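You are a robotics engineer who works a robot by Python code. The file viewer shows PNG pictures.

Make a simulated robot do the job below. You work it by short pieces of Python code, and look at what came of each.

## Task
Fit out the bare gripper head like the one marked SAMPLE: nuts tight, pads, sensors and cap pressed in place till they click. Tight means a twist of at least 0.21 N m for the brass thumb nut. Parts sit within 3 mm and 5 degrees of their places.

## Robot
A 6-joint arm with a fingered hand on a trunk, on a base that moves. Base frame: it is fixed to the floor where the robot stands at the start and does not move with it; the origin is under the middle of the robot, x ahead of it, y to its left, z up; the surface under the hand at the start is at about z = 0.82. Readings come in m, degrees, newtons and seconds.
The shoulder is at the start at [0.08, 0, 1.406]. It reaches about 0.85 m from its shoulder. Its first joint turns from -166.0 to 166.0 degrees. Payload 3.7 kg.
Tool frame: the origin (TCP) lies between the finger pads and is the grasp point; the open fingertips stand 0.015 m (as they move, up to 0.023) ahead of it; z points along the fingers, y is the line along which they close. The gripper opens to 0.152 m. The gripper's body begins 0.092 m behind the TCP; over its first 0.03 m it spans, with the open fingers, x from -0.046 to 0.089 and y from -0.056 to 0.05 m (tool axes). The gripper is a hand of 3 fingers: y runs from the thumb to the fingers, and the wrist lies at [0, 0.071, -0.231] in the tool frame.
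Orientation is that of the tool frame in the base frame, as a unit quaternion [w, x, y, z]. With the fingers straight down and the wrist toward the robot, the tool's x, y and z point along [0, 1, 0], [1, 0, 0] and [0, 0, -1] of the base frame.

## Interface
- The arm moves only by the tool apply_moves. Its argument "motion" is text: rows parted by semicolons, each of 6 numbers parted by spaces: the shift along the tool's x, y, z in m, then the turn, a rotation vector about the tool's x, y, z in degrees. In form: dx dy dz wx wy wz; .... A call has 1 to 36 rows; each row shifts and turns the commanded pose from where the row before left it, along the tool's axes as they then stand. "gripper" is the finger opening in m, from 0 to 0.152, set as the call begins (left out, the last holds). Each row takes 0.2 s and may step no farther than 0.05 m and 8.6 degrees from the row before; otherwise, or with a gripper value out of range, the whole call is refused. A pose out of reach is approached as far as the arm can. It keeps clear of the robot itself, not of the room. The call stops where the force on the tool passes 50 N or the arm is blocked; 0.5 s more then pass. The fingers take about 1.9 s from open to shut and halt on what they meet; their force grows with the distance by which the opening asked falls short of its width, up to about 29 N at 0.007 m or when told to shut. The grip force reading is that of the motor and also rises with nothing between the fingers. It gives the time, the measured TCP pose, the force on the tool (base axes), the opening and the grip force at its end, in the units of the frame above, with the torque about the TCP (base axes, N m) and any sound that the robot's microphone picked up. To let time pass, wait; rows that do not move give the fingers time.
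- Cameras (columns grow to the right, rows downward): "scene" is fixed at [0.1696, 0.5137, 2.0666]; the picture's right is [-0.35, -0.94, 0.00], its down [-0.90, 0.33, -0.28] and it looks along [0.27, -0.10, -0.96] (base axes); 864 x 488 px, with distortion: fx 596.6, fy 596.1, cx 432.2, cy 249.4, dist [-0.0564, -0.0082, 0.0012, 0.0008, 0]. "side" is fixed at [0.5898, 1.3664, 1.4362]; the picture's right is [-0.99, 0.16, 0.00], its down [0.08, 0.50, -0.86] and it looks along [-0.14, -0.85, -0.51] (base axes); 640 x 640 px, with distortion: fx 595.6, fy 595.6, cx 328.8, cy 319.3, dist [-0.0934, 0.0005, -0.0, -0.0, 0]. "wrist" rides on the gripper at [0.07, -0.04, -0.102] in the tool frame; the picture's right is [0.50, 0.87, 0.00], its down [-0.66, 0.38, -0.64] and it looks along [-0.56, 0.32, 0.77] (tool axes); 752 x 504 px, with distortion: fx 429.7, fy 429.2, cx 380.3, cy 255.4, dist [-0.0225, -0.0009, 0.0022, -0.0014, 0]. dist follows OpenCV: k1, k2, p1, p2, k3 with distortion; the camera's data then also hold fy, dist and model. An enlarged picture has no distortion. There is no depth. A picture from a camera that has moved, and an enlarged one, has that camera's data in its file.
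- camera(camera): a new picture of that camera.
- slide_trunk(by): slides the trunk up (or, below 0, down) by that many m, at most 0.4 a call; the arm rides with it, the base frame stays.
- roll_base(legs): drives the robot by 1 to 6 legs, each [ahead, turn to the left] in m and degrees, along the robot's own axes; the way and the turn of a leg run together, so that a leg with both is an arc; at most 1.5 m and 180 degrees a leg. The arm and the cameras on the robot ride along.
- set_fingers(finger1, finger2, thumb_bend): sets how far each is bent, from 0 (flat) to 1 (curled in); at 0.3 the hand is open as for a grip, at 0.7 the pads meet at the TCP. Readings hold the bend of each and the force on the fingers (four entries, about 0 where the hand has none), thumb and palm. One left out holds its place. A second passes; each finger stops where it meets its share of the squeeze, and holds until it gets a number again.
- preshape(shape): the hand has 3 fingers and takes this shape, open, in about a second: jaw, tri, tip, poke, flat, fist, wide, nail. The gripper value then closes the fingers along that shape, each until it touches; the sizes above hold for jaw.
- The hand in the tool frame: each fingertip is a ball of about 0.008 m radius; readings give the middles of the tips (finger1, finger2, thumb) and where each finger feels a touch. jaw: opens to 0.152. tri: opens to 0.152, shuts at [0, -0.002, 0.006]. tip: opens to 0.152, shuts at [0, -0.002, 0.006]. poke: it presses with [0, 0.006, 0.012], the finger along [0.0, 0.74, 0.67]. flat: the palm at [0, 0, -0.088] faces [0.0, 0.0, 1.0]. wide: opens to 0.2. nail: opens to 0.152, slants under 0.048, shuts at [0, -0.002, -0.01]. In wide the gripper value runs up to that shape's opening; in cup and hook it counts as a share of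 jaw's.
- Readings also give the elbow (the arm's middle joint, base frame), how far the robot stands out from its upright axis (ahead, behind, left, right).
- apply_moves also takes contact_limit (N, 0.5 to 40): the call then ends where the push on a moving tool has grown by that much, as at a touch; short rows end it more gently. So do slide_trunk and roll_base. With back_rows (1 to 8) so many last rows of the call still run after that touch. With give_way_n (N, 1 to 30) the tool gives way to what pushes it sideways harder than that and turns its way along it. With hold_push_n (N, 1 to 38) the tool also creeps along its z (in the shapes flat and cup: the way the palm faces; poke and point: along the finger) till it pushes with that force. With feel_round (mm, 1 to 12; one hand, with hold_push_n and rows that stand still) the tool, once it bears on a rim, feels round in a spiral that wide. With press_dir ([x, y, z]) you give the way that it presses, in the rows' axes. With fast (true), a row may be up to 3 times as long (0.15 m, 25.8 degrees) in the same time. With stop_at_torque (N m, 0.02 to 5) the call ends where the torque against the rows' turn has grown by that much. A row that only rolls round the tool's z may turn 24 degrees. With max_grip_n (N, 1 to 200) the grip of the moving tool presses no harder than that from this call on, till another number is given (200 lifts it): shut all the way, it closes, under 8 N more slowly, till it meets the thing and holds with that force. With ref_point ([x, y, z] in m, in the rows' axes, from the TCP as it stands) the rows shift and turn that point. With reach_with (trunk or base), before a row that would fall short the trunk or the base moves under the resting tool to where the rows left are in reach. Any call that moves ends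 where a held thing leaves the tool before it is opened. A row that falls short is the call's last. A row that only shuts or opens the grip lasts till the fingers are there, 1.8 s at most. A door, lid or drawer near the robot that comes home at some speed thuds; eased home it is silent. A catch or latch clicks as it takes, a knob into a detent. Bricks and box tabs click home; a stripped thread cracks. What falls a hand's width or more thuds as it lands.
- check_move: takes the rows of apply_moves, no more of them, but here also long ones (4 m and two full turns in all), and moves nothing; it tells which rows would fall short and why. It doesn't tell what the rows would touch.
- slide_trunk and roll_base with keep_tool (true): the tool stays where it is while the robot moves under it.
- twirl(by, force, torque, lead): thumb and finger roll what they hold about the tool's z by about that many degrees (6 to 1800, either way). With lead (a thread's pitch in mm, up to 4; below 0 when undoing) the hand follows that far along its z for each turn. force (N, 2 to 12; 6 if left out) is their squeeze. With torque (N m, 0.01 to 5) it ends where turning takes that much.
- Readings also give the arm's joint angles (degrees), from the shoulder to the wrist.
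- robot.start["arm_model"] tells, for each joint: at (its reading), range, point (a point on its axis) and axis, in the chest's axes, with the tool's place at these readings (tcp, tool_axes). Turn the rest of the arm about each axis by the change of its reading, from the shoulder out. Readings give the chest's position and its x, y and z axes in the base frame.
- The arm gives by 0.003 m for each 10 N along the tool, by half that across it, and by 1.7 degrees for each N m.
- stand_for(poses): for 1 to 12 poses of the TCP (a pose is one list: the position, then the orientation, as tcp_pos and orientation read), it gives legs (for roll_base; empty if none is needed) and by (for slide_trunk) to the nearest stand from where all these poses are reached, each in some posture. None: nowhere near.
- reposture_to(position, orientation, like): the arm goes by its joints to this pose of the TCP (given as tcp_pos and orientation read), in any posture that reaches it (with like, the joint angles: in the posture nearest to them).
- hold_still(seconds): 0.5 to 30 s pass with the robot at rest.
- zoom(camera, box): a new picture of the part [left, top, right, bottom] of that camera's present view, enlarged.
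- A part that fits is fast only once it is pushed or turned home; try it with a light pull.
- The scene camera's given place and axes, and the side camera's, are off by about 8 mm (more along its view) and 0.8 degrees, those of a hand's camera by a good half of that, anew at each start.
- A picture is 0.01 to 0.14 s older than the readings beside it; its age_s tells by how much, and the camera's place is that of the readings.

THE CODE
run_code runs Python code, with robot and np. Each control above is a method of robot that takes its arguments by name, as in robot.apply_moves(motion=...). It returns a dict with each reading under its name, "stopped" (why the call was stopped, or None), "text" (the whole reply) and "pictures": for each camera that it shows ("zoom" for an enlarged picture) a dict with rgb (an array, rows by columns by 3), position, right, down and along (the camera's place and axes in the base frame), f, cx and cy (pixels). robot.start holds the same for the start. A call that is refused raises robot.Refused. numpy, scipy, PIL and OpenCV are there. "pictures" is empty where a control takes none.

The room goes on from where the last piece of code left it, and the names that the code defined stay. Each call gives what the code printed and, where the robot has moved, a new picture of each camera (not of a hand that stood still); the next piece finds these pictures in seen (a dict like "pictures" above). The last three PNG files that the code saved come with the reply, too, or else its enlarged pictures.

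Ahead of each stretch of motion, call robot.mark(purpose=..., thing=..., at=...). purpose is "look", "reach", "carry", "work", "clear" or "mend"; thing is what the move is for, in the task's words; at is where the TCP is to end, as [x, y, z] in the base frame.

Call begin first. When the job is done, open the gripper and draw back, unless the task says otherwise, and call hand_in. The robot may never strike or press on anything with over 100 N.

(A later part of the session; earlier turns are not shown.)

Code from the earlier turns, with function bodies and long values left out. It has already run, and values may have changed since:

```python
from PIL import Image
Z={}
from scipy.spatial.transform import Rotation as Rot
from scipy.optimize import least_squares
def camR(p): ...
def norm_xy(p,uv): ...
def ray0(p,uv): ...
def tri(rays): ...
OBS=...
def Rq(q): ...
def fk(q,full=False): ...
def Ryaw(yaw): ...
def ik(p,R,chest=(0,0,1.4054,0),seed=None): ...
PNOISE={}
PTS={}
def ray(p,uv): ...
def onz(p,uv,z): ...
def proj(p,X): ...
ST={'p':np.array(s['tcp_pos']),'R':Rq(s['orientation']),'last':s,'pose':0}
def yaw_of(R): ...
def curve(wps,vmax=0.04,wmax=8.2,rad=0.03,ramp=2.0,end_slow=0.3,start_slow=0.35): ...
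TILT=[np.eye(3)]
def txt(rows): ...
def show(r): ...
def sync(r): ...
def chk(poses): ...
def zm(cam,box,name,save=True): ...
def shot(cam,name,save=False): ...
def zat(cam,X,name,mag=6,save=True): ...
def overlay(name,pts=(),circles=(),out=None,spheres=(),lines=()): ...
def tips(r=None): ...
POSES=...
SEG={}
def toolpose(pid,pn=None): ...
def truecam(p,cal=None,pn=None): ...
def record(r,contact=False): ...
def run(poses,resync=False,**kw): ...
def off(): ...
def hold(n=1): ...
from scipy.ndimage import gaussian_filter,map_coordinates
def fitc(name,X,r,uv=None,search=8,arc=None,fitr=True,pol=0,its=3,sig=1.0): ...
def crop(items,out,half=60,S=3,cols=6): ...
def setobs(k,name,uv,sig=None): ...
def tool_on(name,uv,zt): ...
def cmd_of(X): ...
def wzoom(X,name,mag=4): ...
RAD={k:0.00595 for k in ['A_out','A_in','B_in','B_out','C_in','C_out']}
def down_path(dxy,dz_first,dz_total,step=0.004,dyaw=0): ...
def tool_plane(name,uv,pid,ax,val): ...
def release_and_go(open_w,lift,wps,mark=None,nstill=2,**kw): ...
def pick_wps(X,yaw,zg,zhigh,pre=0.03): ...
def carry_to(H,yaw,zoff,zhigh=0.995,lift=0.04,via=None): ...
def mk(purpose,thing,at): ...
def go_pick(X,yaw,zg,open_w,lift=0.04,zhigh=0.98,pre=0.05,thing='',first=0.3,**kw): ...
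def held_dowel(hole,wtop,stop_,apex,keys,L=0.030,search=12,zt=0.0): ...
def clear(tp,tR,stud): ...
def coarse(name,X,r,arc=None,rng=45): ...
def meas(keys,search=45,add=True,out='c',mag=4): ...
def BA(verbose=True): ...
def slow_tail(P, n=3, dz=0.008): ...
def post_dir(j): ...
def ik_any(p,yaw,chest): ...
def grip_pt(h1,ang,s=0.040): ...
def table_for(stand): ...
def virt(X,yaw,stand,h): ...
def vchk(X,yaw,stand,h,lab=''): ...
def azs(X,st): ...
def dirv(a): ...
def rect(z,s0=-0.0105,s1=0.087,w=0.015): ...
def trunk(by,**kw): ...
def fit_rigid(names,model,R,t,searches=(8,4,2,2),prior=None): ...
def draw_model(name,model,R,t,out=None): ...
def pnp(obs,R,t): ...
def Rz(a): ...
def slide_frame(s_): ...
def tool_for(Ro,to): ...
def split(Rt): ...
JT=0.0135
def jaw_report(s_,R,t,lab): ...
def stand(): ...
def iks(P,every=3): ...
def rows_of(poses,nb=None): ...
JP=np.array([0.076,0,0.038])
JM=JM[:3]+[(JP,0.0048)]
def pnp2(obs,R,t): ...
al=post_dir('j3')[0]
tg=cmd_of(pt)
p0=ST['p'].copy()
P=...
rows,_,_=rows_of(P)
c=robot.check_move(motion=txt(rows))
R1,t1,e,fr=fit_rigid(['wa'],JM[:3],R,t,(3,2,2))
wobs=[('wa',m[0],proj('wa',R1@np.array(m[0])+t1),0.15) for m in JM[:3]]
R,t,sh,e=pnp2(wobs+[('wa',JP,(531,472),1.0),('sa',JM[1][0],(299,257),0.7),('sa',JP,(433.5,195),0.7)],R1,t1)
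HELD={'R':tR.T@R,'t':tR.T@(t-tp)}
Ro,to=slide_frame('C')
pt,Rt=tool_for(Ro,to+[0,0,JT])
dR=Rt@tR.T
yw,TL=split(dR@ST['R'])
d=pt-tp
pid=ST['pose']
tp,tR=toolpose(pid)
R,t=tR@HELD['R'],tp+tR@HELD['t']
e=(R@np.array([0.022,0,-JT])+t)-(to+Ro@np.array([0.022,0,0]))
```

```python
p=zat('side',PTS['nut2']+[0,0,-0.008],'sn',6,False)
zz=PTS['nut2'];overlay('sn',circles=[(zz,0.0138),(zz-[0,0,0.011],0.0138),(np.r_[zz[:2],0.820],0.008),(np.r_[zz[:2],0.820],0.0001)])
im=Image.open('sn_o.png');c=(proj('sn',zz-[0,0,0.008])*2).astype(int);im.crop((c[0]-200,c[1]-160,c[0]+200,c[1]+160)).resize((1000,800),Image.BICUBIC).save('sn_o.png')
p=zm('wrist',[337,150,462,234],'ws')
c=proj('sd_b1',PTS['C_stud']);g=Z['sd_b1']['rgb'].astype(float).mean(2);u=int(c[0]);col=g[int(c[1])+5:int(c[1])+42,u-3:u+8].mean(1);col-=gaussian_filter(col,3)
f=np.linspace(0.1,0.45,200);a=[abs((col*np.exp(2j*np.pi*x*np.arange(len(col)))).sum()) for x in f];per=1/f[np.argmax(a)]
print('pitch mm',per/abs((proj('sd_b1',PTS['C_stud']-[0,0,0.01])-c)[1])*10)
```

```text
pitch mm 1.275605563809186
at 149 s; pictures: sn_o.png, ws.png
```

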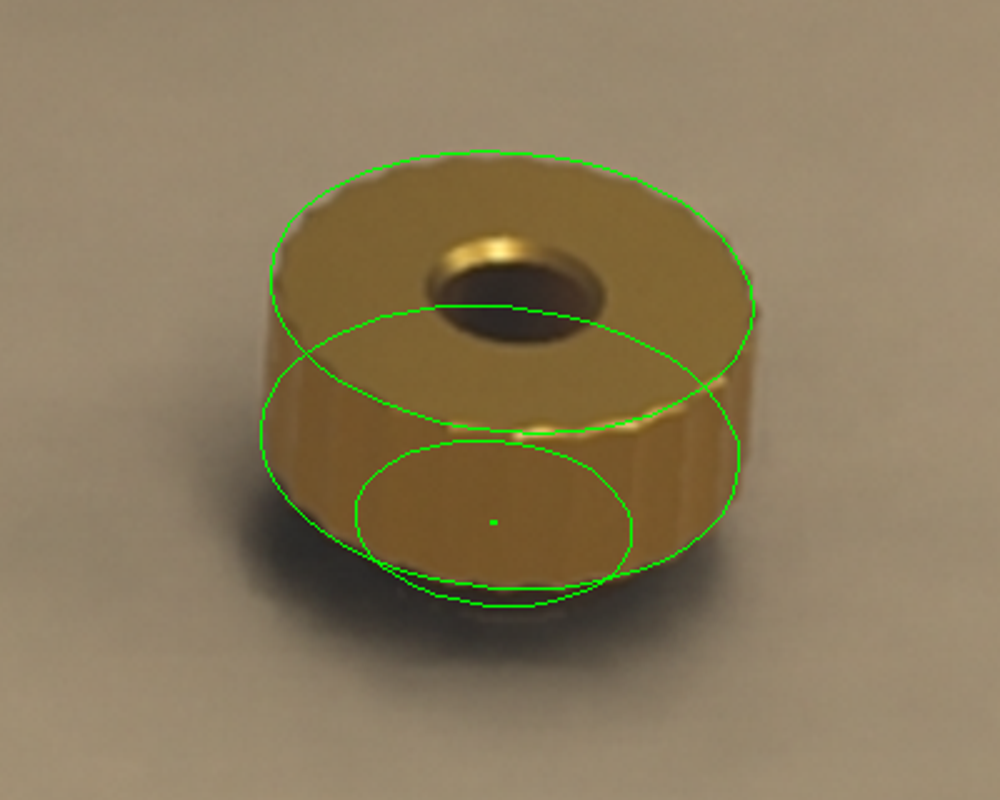

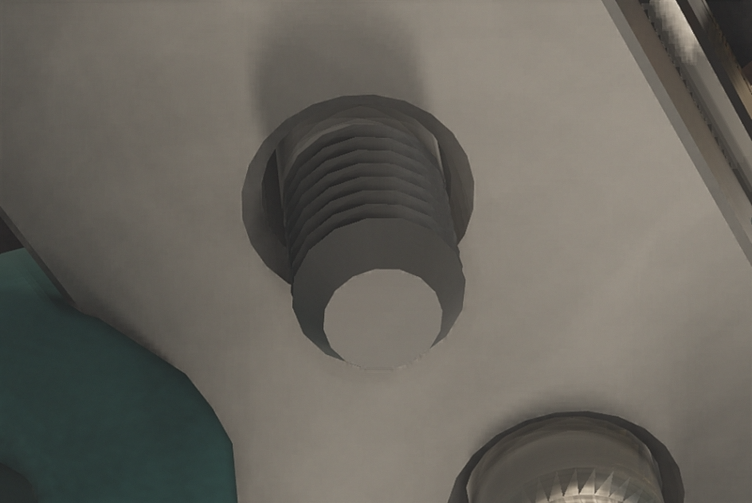

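```python
def go(P,**kw):
    rows,_,_=rows_of(P);c=robot.check_move(motion=txt(rows))
    assert 'every row' in c['text'],c['text']
    return run(P,**kw)
mk('clear','jaw 3',ST['p']+[0,0,0.06]);r=run(hold(1),gripper=0.062)
TILT[0]=np.eye(3);p0=ST['p'].copy()
r=go(curve([(p0+[0,0,0.062],ST['yaw'],0.012),(p0+[-0.04,-0.03,0.062],148)],vmax=0.03,start_slow=0.25,end_slow=0.6))
X=PTS['nut1'];tg=cmd_of(X+[0,0,0.0022]);mk('reach','nut 1',tg)
P=slow_tail(curve([(np.r_[tg[:2]+[0.015,0.008],0.985],118,0.03),(np.r_[tg[:2],0.93],110,0.02),(tg,110)],start_slow=0.6,end_slow=0.3),dz=0.01)
r=go(P,gripper=0.042)
pid=ST['pose'];meas(['nut1'],search=40);BA(False);tp,tR=toolpose(pid);print(PNOISE[pid][:3]*1000,'nut in tool',tR.T@(PTS['nut1']-tp)*1000)
```

```text
t=150.2 pos=[0.4633 0.381  0.9346] d_cmd=[ 1.2029 -0.475  -0.2338] yaw=158.36 tilt=[-2.72 -1.29] F=[0.6, 0.4, 0.0] T=[0.0, 0.0, 0.0] w=0.0635 gf=0.1 ff=[0.0, 0.0, 0.1, 0.0, 0.0, 0.0] q=[7.1, -1.1, 0.0, 105.5, -22.3, -73.5, -146.9] h=1.4782 stop=None
   >> ['mean force: [-0.01, -0.15, 0.69]', "joints allow a turn about the tool's z of: [70.0, -20.0]"]
t=151.9 pos=[0.4231 0.3499 0.9961] d_cmd=[ 1.0029 -1.575  -0.7338] yaw=148.15 tilt=[0.3  0.17] F=[0.7, 0.2, -1.2] T=[0.0, -0.02, 0.01] w=0.0635 gf=0.1 ff=[0.0, 0.0, 0.1, 0.2, 0.0, 0.1] q=[10.6, -7.3, 0.0, 125.3, -24.4, -85.6, -144.9] h=1.4782 stop=None
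   >> ["joints allow a turn about the tool's z of: [50.0, -20.0]"]
t=154.4 pos=[0.3362 0.3046 0.8362] d_cmd=[ 1.7759 -0.6128 -1.8701] yaw=109.92 tilt=[-0.06  0.34] F=[-0.1, -0.7, 0.0] T=[-0.01, -0.02, 0.02] w=0.0415 gf=0.0 ff=[0.0, 0.1, 0.0, 0.0, 0.0, 0.0] q=[13.6, -16.8, 0.0, 98.4, -40.0, -74.2, -95.8] h=1.4782 stop=None
   >> ["joints allow a turn about the tool's z of: [70.0, -20.0]"]
nut1 d [-1.4   0.73  0.  ] dia 10.37 rms 0.18 in 1.0
[ 2.5486 -0.4707 -0.193 ] nut in tool [1.4051 0.9184 1.6347]
at 154 s; pictures: scene, wrist, side, c.png
```

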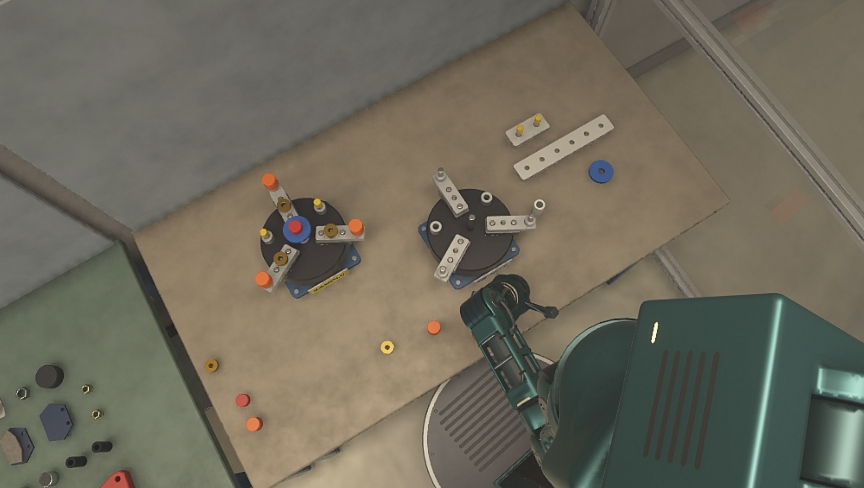

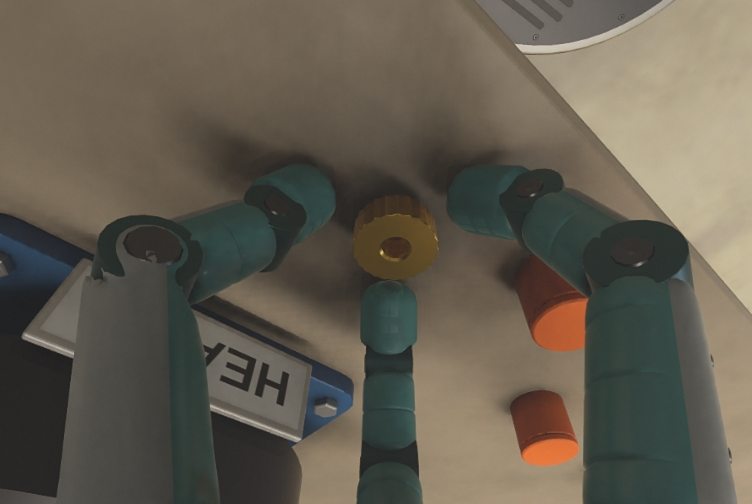

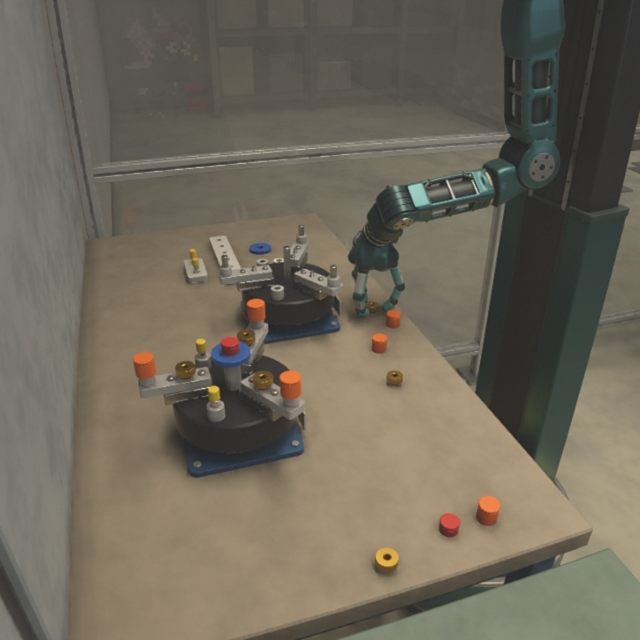

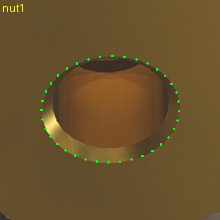

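```python
d=(PTS['nut1']-tp)*0.8;p1=ST['p']+[d[0],d[1],0]
r=run([(p1,ST['yaw'])]*4,gripper=0.0,max_grip_n=14);print(r['fingertips'])
p=zm('wrist',[300,180,488,306],'wa')
NM=[((0,0,0),0.00515),((0,0,0),0.0137)]
def nut_in_hand(name='wa',z0=0.0016):
    pid=Z[name]['pose'];tp,tR=toolpose(pid);X0=tp+tR@np.array([0,0,z0])
    uv=coarse(name,X0,0.00515,None,45);X,rr,uv,e,fr=fitc(name,X0,0.00515,uv=uv,search=3)
    o,_=truecam(Z[name]);X=o+(X-o)*0.00513/rr
    print('hole',tR.T@(X-tp)*1000,'dia',rr*2000,e,fr);return X,tp,tR
X,tp,tR=nut_in_hand();overlay('wa',circles=[(X,0.00513),(X,0.014),(X-[0,0,0.011],0.014)])
```

```text
t=155.7 pos=[0.3336 0.3047 0.8369] d_cmd=[ 0.4839 -0.8235 -1.1701] yaw=109.92 tilt=[-0.06  0.34] F=[-0.2, 0.5, 0.5] T=[0.03, 0.02, 0.0] w=0.0234 gf=9.8 ff=[7.6, 7.6, 0.0, 0.1, 7.2, 0.1] q=[13.3, -17.2, 0.0, 98.6, -40.0, -74.3, -95.5] h=1.4781 stop=None
   >> ['mean force: [-0.3, -0.17, 0.38]', 'touch: [[0.0099, 0.0087, 0.0054], [-0.0121, 0.009, 0.0056], [0.0, -0.0127, 0.0059]]', "joints allow a turn about the tool's z of: [70.0, -20.0]"]
[[0.0167, 0.0104, 0.0055], [-0.0182, 0.0102, 0.0058], [-0.0002, -0.0189, 0.0054]]
hole [-0.1397  0.1868  0.9687] dia 10.320901109579104 0.19228007472396602 0.9916666666666667
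at 156 s; pictures: scene, wrist, side, wa.png, wa_o.png
```

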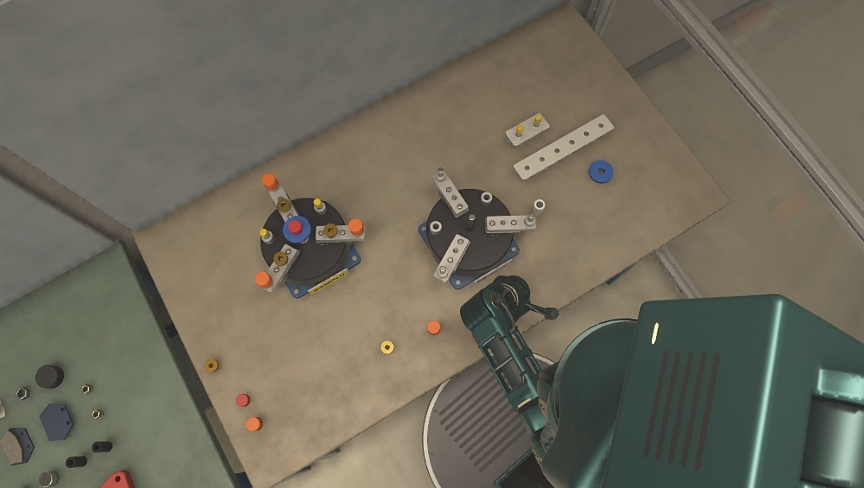

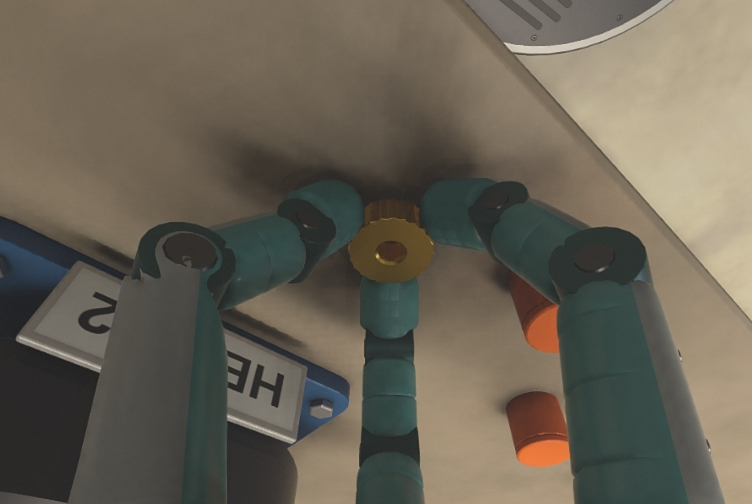

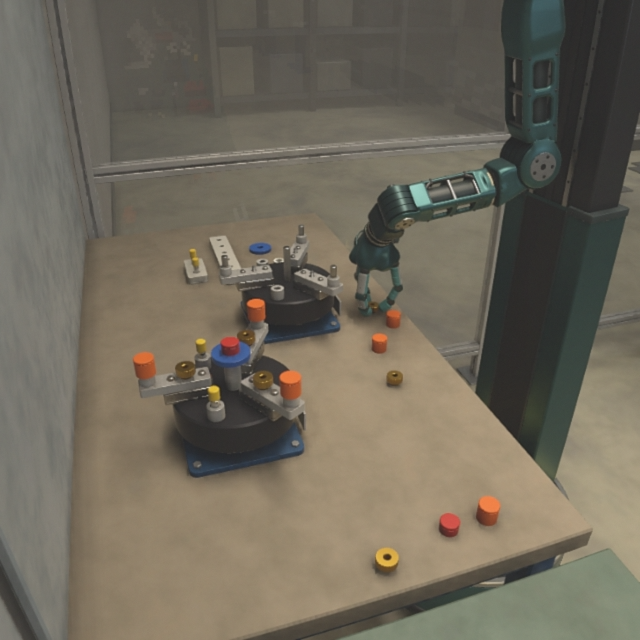

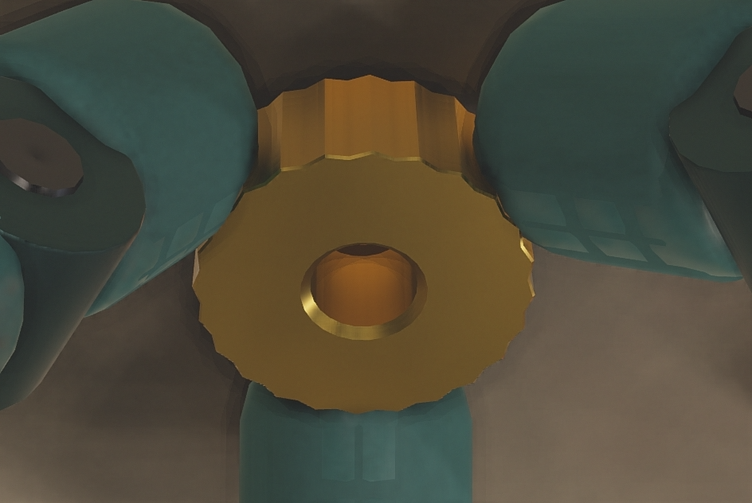

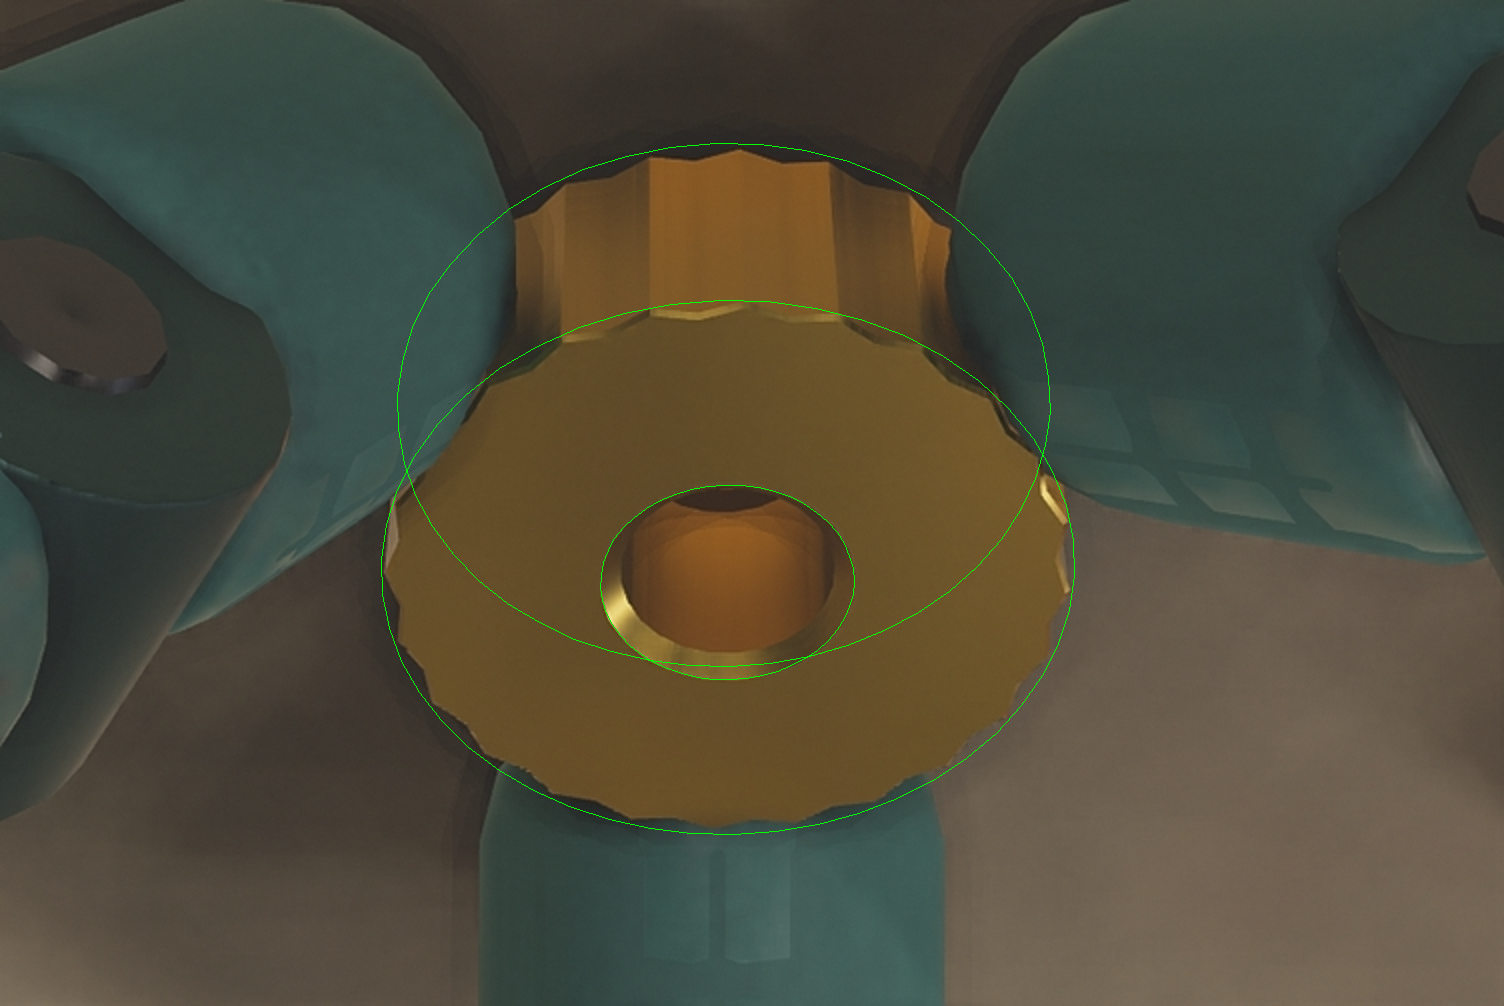

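```python
def stud(s_): m=(PTS[s_+'_out']+PTS[s_+'_in'])/2;return np.r_[m[:2],PTS[s_+'_stud'][2]]
S=stud('B');print(S,PTS['B_stud'])
mk('carry','nut 1 to the near stud',S+[0,0,0.015])
tg=cmd_of(S+[0,0,0.0167+0.0013+0.006]);p0=ST['p'].copy()
P=slow_tail(curve([(p0+[0,0,0.12],113,0.04),(np.r_[tg[:2]+[-0.06,0.02],0.995],126,0.03),(np.r_[tg[:2],0.99],130,0.012),(tg,130)],end_slow=0.15,ramp=3,start_slow=0.15),n=3,dz=0.005)
r=go(P)
p=zm('wrist',[300,180,488,306],'wa');p=zat('side',ST['p']+[0,0,-0.01],'sa');p=zat('scene',ST['p']+[0,0.0,-0.01],'sb')
```

```text
[0.4854 0.2437 0.9447] [0.4854 0.2441 0.9447]
t=158.7 pos=[0.4846 0.2422 0.9689] d_cmd=[ 0.4205 -1.684   0.6727] yaw=129.99 tilt=[-0.04  0.11] F=[1.2, 0.1, 0.2] T=[-0.01, -0.03, -0.03] w=0.0249 gf=14.2 ff=[11.6, 12.2, 0.0, 0.1, 12.0, 0.0] q=[29.0, 4.5, 0.0, 105.8, -24.8, -78.7, -142.0] h=1.4782 stop=None
   >> ['touch: [[0.0118, 0.0091, 0.0051], [-0.0119, 0.008, 0.0058], [0.0001, -0.013, 0.0048]]', "joints allow a turn about the tool's z of: [60.0, -20.0]"]
at 159 s; pictures: scene, wrist, side, wa.png, sa.png, sb.png
```

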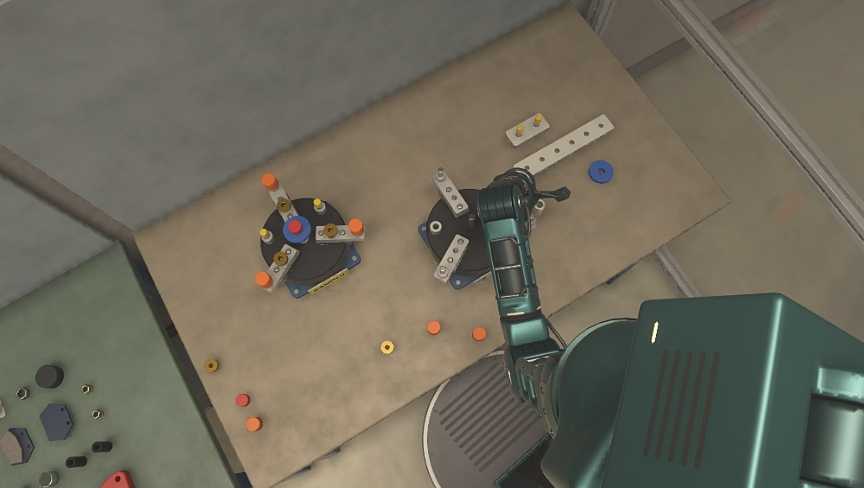

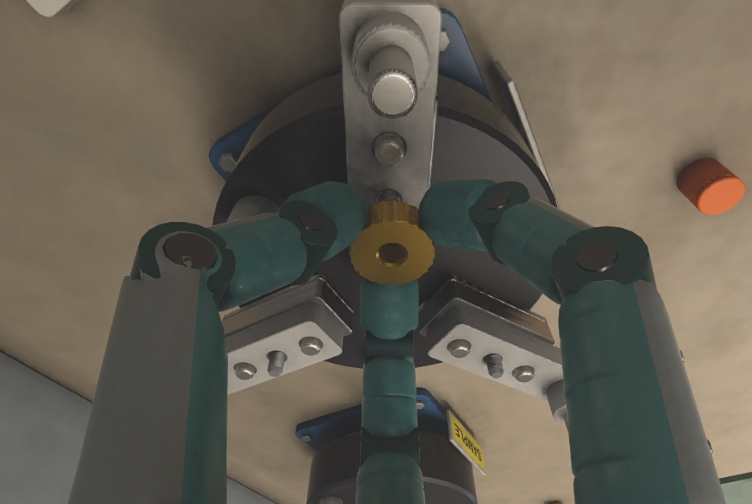

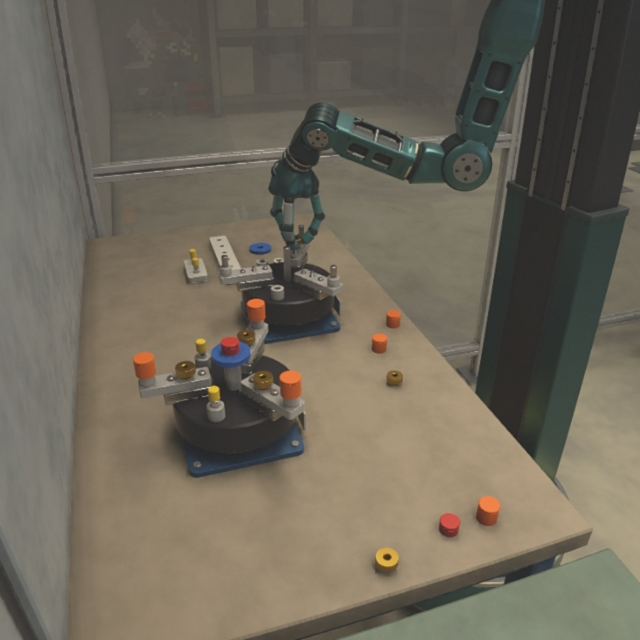

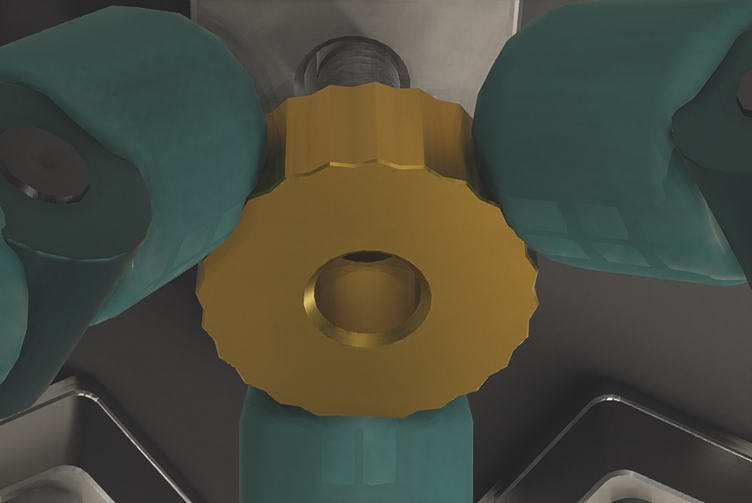

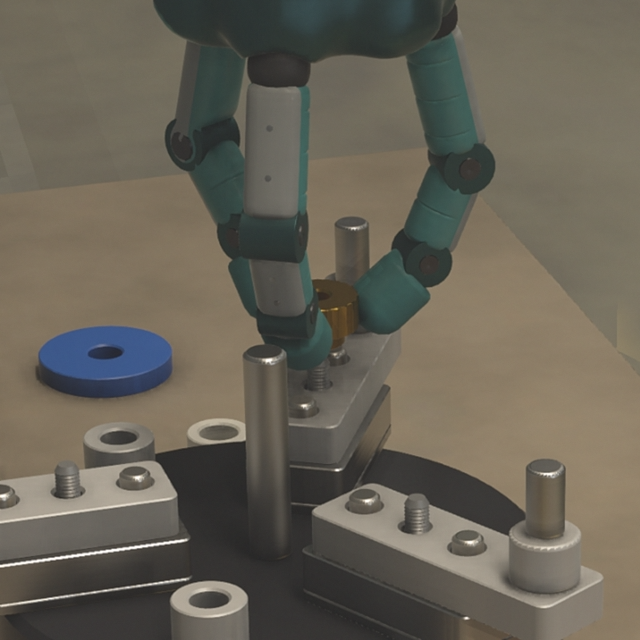

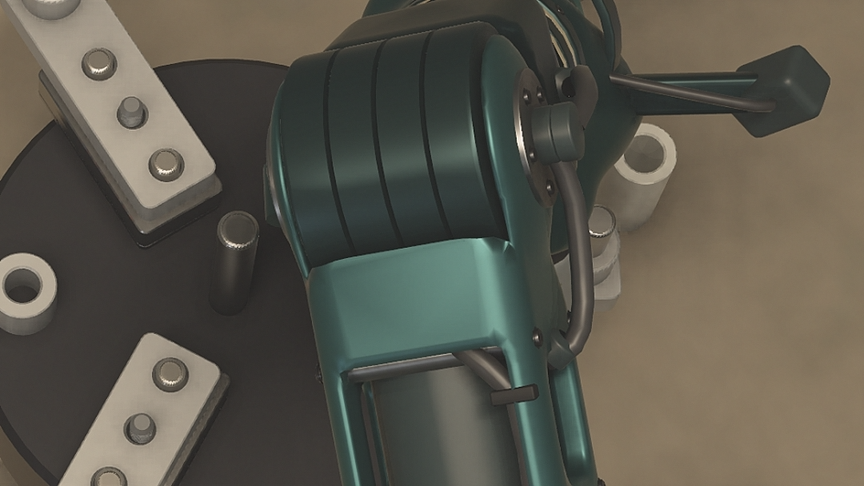

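```python
RAD.update(A_stud=0.0024,B_stud=0.0024,C_stud=0.0024)
def quick_pose(items,pid=None):
    """items: (zoom name, world point, pixel, sigma). Solves the hand's true pose from known points."""
    pid=ST['pose'] if pid is None else pid;Q=POSES[pid];sg=SEG.get(Q['seg'],np.zeros(3));rv=Rot.from_matrix(Q['rR']@Q['cR'].T).as_rotvec()
    def f(x):
        PNOISE[pid]=x/1000
        r=[(proj(n,X)-uv)/s for n,X,uv,s in items]
        return np.concatenate(r+[(x[:3]/1000-sg)/0.0012,(Q['cp']+x[:3]/1000-Q['rp'])/0.0009,x[3:]/3,(x[3:]/1000-rv)/0.003])
    s_=least_squares(f,np.r_[sg*1000,0,0,0],loss='soft_l1');PNOISE[pid]=s_.x/1000
    print('dev',s_.x[:3].round(2),np.degrees(s_.x[3:]/1000).round(2),'res',s_.fun[:2*len(items)].round(1));return toolpose(pid)
def look(feats,search=35,mag=5,out='c'):
    """feats: (label, world point, radius, arc, sigma mm)"""
    it=[];items=[]
    for lab,X0,rr,arc,sg in feats:
        n=f"q{ST['pose']}_{lab}";p=wzoom(X0,n,mag)
        uv=coarse(n,X0,rr,arc,search);X,r_,uv,e,fr=fitc(n,X0,rr,uv=uv,search=3,arc=arc,its=2,fitr=arc is None)
        o,R=truecam(p);pxmm=p['f']/((X0-o)@R[:,2])/1000
        print(lab,'d',((X-X0)*1000).round(2),'dia',round(r_*2000,2),'in',round(fr,2));it.append((n,X,r_,lab))
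        if fr>0.5: items.append((n,X0,uv,sg*pxmm))
    crop(it,out);return quick_pose(items)
ZJ=PTS['A_in'][2]+JT
def jh(k): return np.r_[(stud(k[0]) if k.endswith('stud') else PTS[k])[:2],ZJ]
tp,tR=look([('As',stud('A'),0.0024,None,0.15),('Cs',stud('C'),0.0024,None,0.15),('Bo',jh('B_out'),0.00628,[(170,10)],0.3),('Bs',jh('B_stud'),0.00558,[(180,0)],0.3),('Ai',jh('A_in'),0.00628,[(170,10)],0.3),('Ci',jh('C_in'),0.00628,[(170,10)],0.3)])
X,tp,tR=nut_in_hand();print('nut - stud',(X-stud('B'))*1000)
overlay('sa',circles=[(X,0.00513),(X,0.014),(X-[0,0,0.011],0.014),(stud('B'),0.0024)])
```

```text
As d [0.71 1.77 0.  ] dia 5.41 in 0.97
Cs d [0.2  1.95 0.  ] dia 5.37 in 0.92
Bo d [1.25 1.39 0.  ] dia 12.56 in 1.0
Bs d [1.09 1.58 0.  ] dia 11.16 in 1.0
Ai d [0.75 1.06 0.  ] dia 12.56 in 1.0
Ci d [1.05 2.18 0.  ] dia 12.56 in 1.0
dev [ 0.46 -1.52  0.13] [ 0.02 -0.06 -0.13] res [-0.5  0.3 -2.5 -0.2  1.3 -0.2  0.7 -0.4  0.9  1.4  1.1 -1.2]
hole [-0.3066  0.6298  0.4619] dia 10.370378619353922 0.18078864196002403 1.0
nut - stud [-0.9688 -0.6538 23.2017]
at 159 s; pictures: c.png, sa_o.png
```

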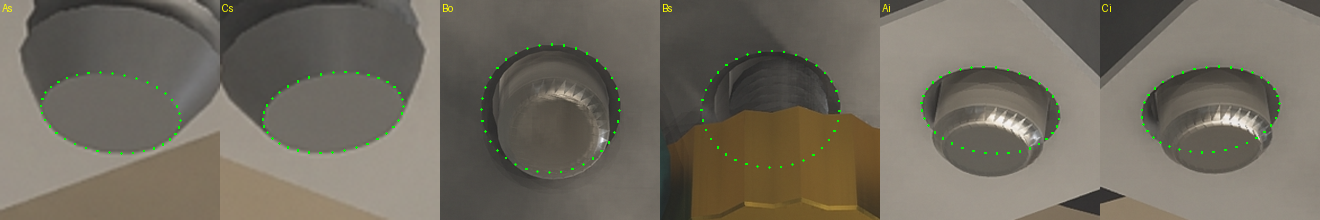

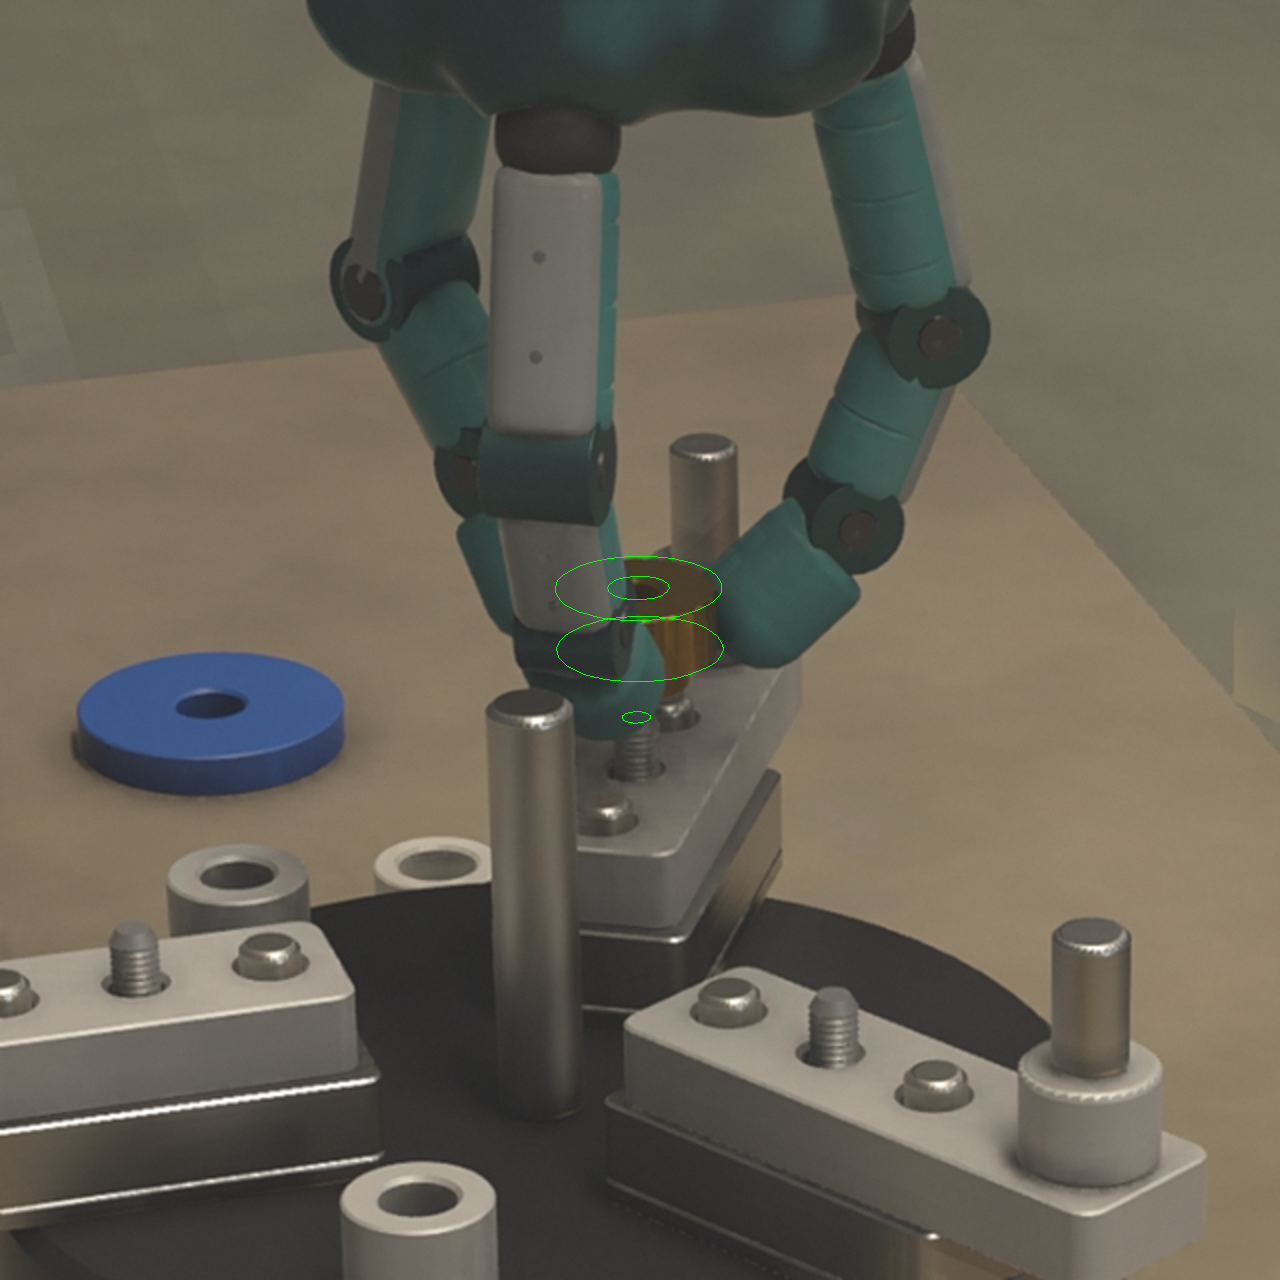

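```python
mk('work','nut 1 onto its stud',S+[0,0,0.011])
P=down_path([0.0008,0.0003],0.003,0.006,step=0.003)+[(ST['p']+[0.0008,0.0003,-0.006-0.0012*(i+1)],ST['yaw']) for i in range(6)]
r=run(P,contact_limit=3.5)
p=zm('wrist',[300,180,488,306],'wa')
tp,tR=look([('As',stud('A'),0.0027,None,0.15),('Cs',stud('C'),0.0027,None,0.15),('Bo',jh('B_out'),0.00628,[(170,10)],0.3),('Ai',jh('A_in'),0.00628,[(170,10)],0.3),('Ci',jh('C_in'),0.00628,[(170,10)],0.3)])
X,tp,tR=nut_in_hand();print('nut - stud',(X-stud('B'))*1000,tp)
p=zat('side',ST['p']+[0,0,-0.01],'sa')
```

```text
t=161.0 pos=[0.4862 0.2423 0.9572] d_cmd=[ 1.2205 -1.884   2.1727] yaw=129.99 tilt=[0. 0.] F=[-1.2, -2.3, 1.4] T=[-0.05, 0.0, -0.01] w=0.025 gf=13.9 ff=[12.8, 12.8, 0.0, 0.0, 12.6, 0.1] q=[28.8, 4.3, 0.0, 103.7, -25.2, -76.6, -140.8] h=1.479 stop=stopped in row 8: the force on the tool changed by as much as was asked; the commanded pose now lies on the row's line, as far along as the tool got
   >> ['touch: [[0.0121, 0.0085, 0.0047], [-0.0123, 0.0079, 0.0052], [-0.0004, -0.013, 0.0059]]', "joints allow a turn about the tool's z of: [70.0, -20.0]", "stopped in row 8: the force on the tool changed by as much as was asked; the commanded pose now lies on the row's line, as far along as the tool got"]
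As d [ 0.19 -1.03  0.  ] dia 5.33 in 0.94
Cs d [ 0.44 -1.07  0.  ] dia 5.35 in 0.93
Bo d [ 1.39 -0.67  0.  ] dia 12.56 in 1.0
Ai d [ 0.43 -1.6   0.  ] dia 12.56 in 1.0
Ci d [ 1.22 -0.6   0.  ] dia 12.56 in 1.0
dev [-0.77  0.46  0.35] [ 0.02 -0.05 -0.05] res [-0.3  0.2 -1.4  0.1  2.1 -0.6  1.1  1.2  1.7 -1.2]
hole [0.2139 0.3791 0.0084] dia 10.414992848385689 0.17761558969258298 1.0
nut - stud [-0.4249 -0.786  12.8423] [0.4854 0.2428 0.9575]
at 161 s; pictures: scene, wrist, side, wa.png, c.png, sa.png
```

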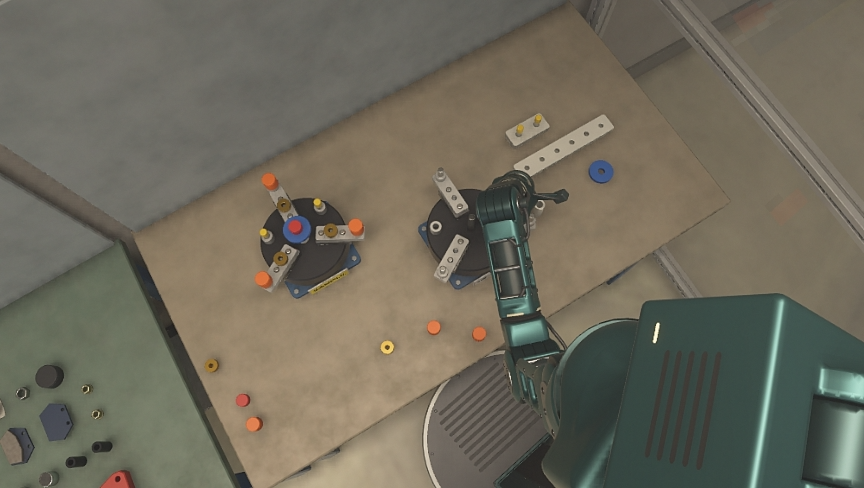

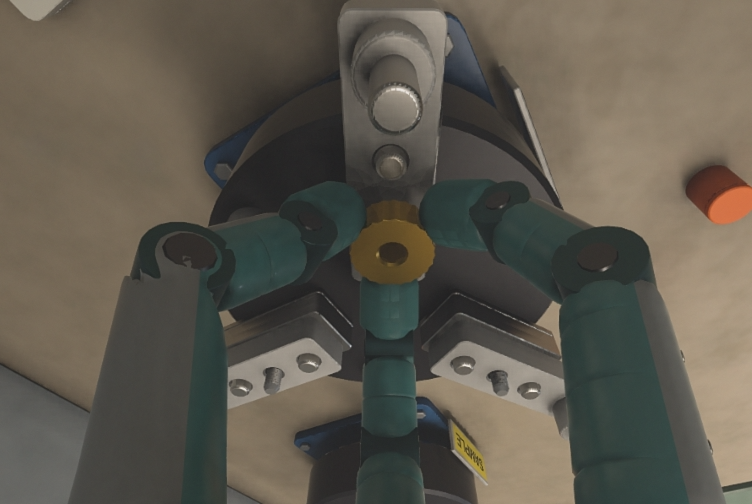

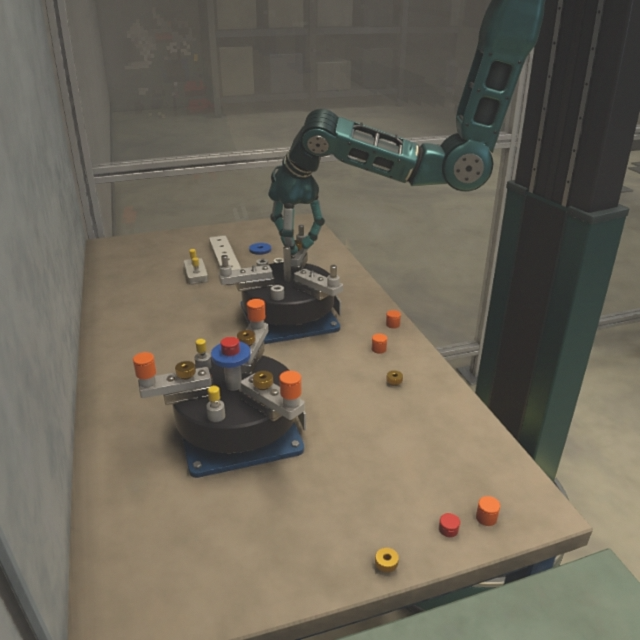

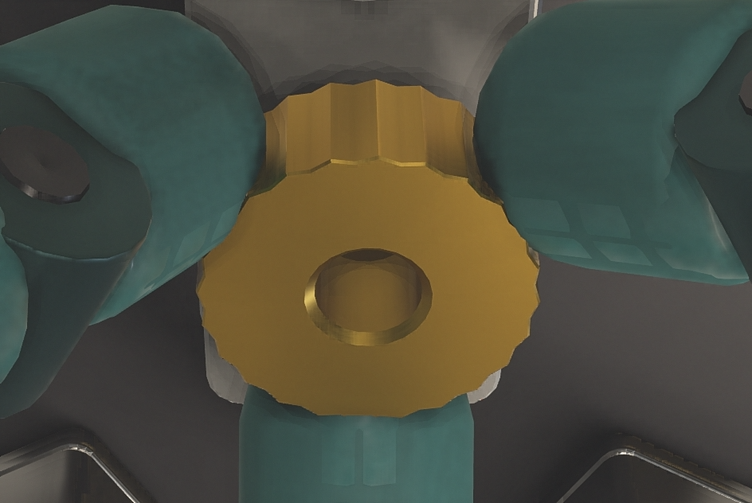

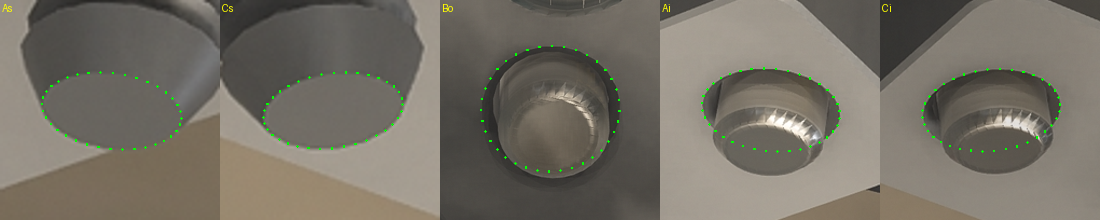

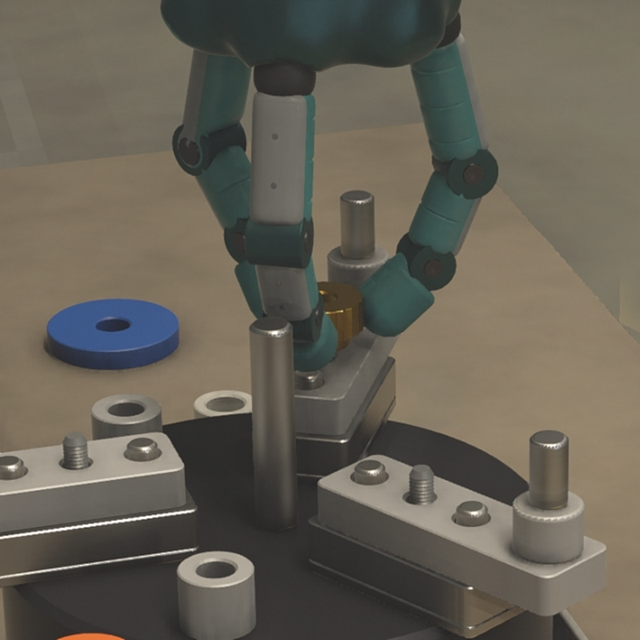

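```python
def line_sync(P,r,seg):
    # after a contact stop the command lies on the row's (vertical) line
    ST['seg']=seg;ST['p']=np.r_[P[-1][0][:2],r['tcp_pos'][2]-SEG[seg][2]];ST['yaw']=P[-1][1];ST['R']=TILT[0]@Ryaw(ST['yaw'])
old=toolpose(ST['pose']);line_sync(P,r,ST['seg']-1);ST['p'][2]=old[0][2]-SEG[ST['seg']][2];record(r);PNOISE[ST['pose']]=np.r_[old[0]-ST['p'],Rot.from_matrix(old[1]@ST['R'].T).as_rotvec()]
print(ST['p'],SEG[ST['seg']])
def twirl(**kw):
    r=robot.twirl(**kw);ST['last']=r;ST['pose']+=1;show(r);print(r['fingertips']);return r
mk('work','nut 1, screwing it down',S+[0,0,0.011])
r=twirl(by=180,force=6,torque=0.15,lead=1.25)
print(r['text'])
```

```text
[0.485  0.2442 0.9571] [ 0.0013 -0.0002  0.0005]
t=189.3 pos=[0.4871 0.2425 0.9556] d_cmd=[ 2.1205 -1.684  -1.4783] yaw=99.64 tilt=[ 0.38 -0.43] F=[0.2, -0.4, -0.2] T=[-0.01, -0.02, -0.03] w=0.0332 gf=0.2 ff=[0.1, 0.0, 0.1, 0.0, 0.0, 0.1] q=[25.2, 9.2, 0.0, 97.1, -38.5, -92.3, -112.3] h=1.4791 stop=None
   >> ['mean force: [0.04, -0.15, 0.2]', 'fingers rolled: 180.0', 'strokes: 4']
[[0.0219, 0.0124, 0.0062], [-0.0221, 0.0129, 0.006], [-0.0004, -0.0259, 0.0056]]
time_s: 189.3
tcp_pos: [0.4871, 0.2425, 0.9556]
orientation: [0.003, -0.084, 0.996, -0.004]
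ft_force: [0.2, -0.4, -0.2]
mean force: [0.04, -0.15, 0.2]
torque: [-0.01, -0.02, -0.03]
width: 0.0332
finger_force: 0.2
shape: tip
bend: [0.61, 0.61, 0.61]
finger forces: [0.1, 0.0, 0.1, 0.0, 0.0, 0.1]
fingertips: [[0.0219, 0.0124, 0.0062], [-0.0221, 0.0129, 0.006], [-0.0004, -0.0259, 0.0056]]
joint angles: [25.2, 9.2, 0.0, 97.1, -38.5, -92.3, -112.3]
elbow: [0.2124, 0.3425, 1.147]
trunk travel left (down, up): [-0.839, 0.001]
robot x, y, heading: [0.0484, 0.3242, 18.9]
stands out: [0.452, 0.268, 0.304, 0.304]
chest position: [0.0493, 0.3251, 1.4791]
chest axes: [[0.9453, 0.3261, 0.0], [-0.3261, 0.9453, 0.0], [0.0, 0.0, 1.0]]
fingers rolled: 180.0
strokes: 4
at 189 s; pictures: scene, wrist, side
```

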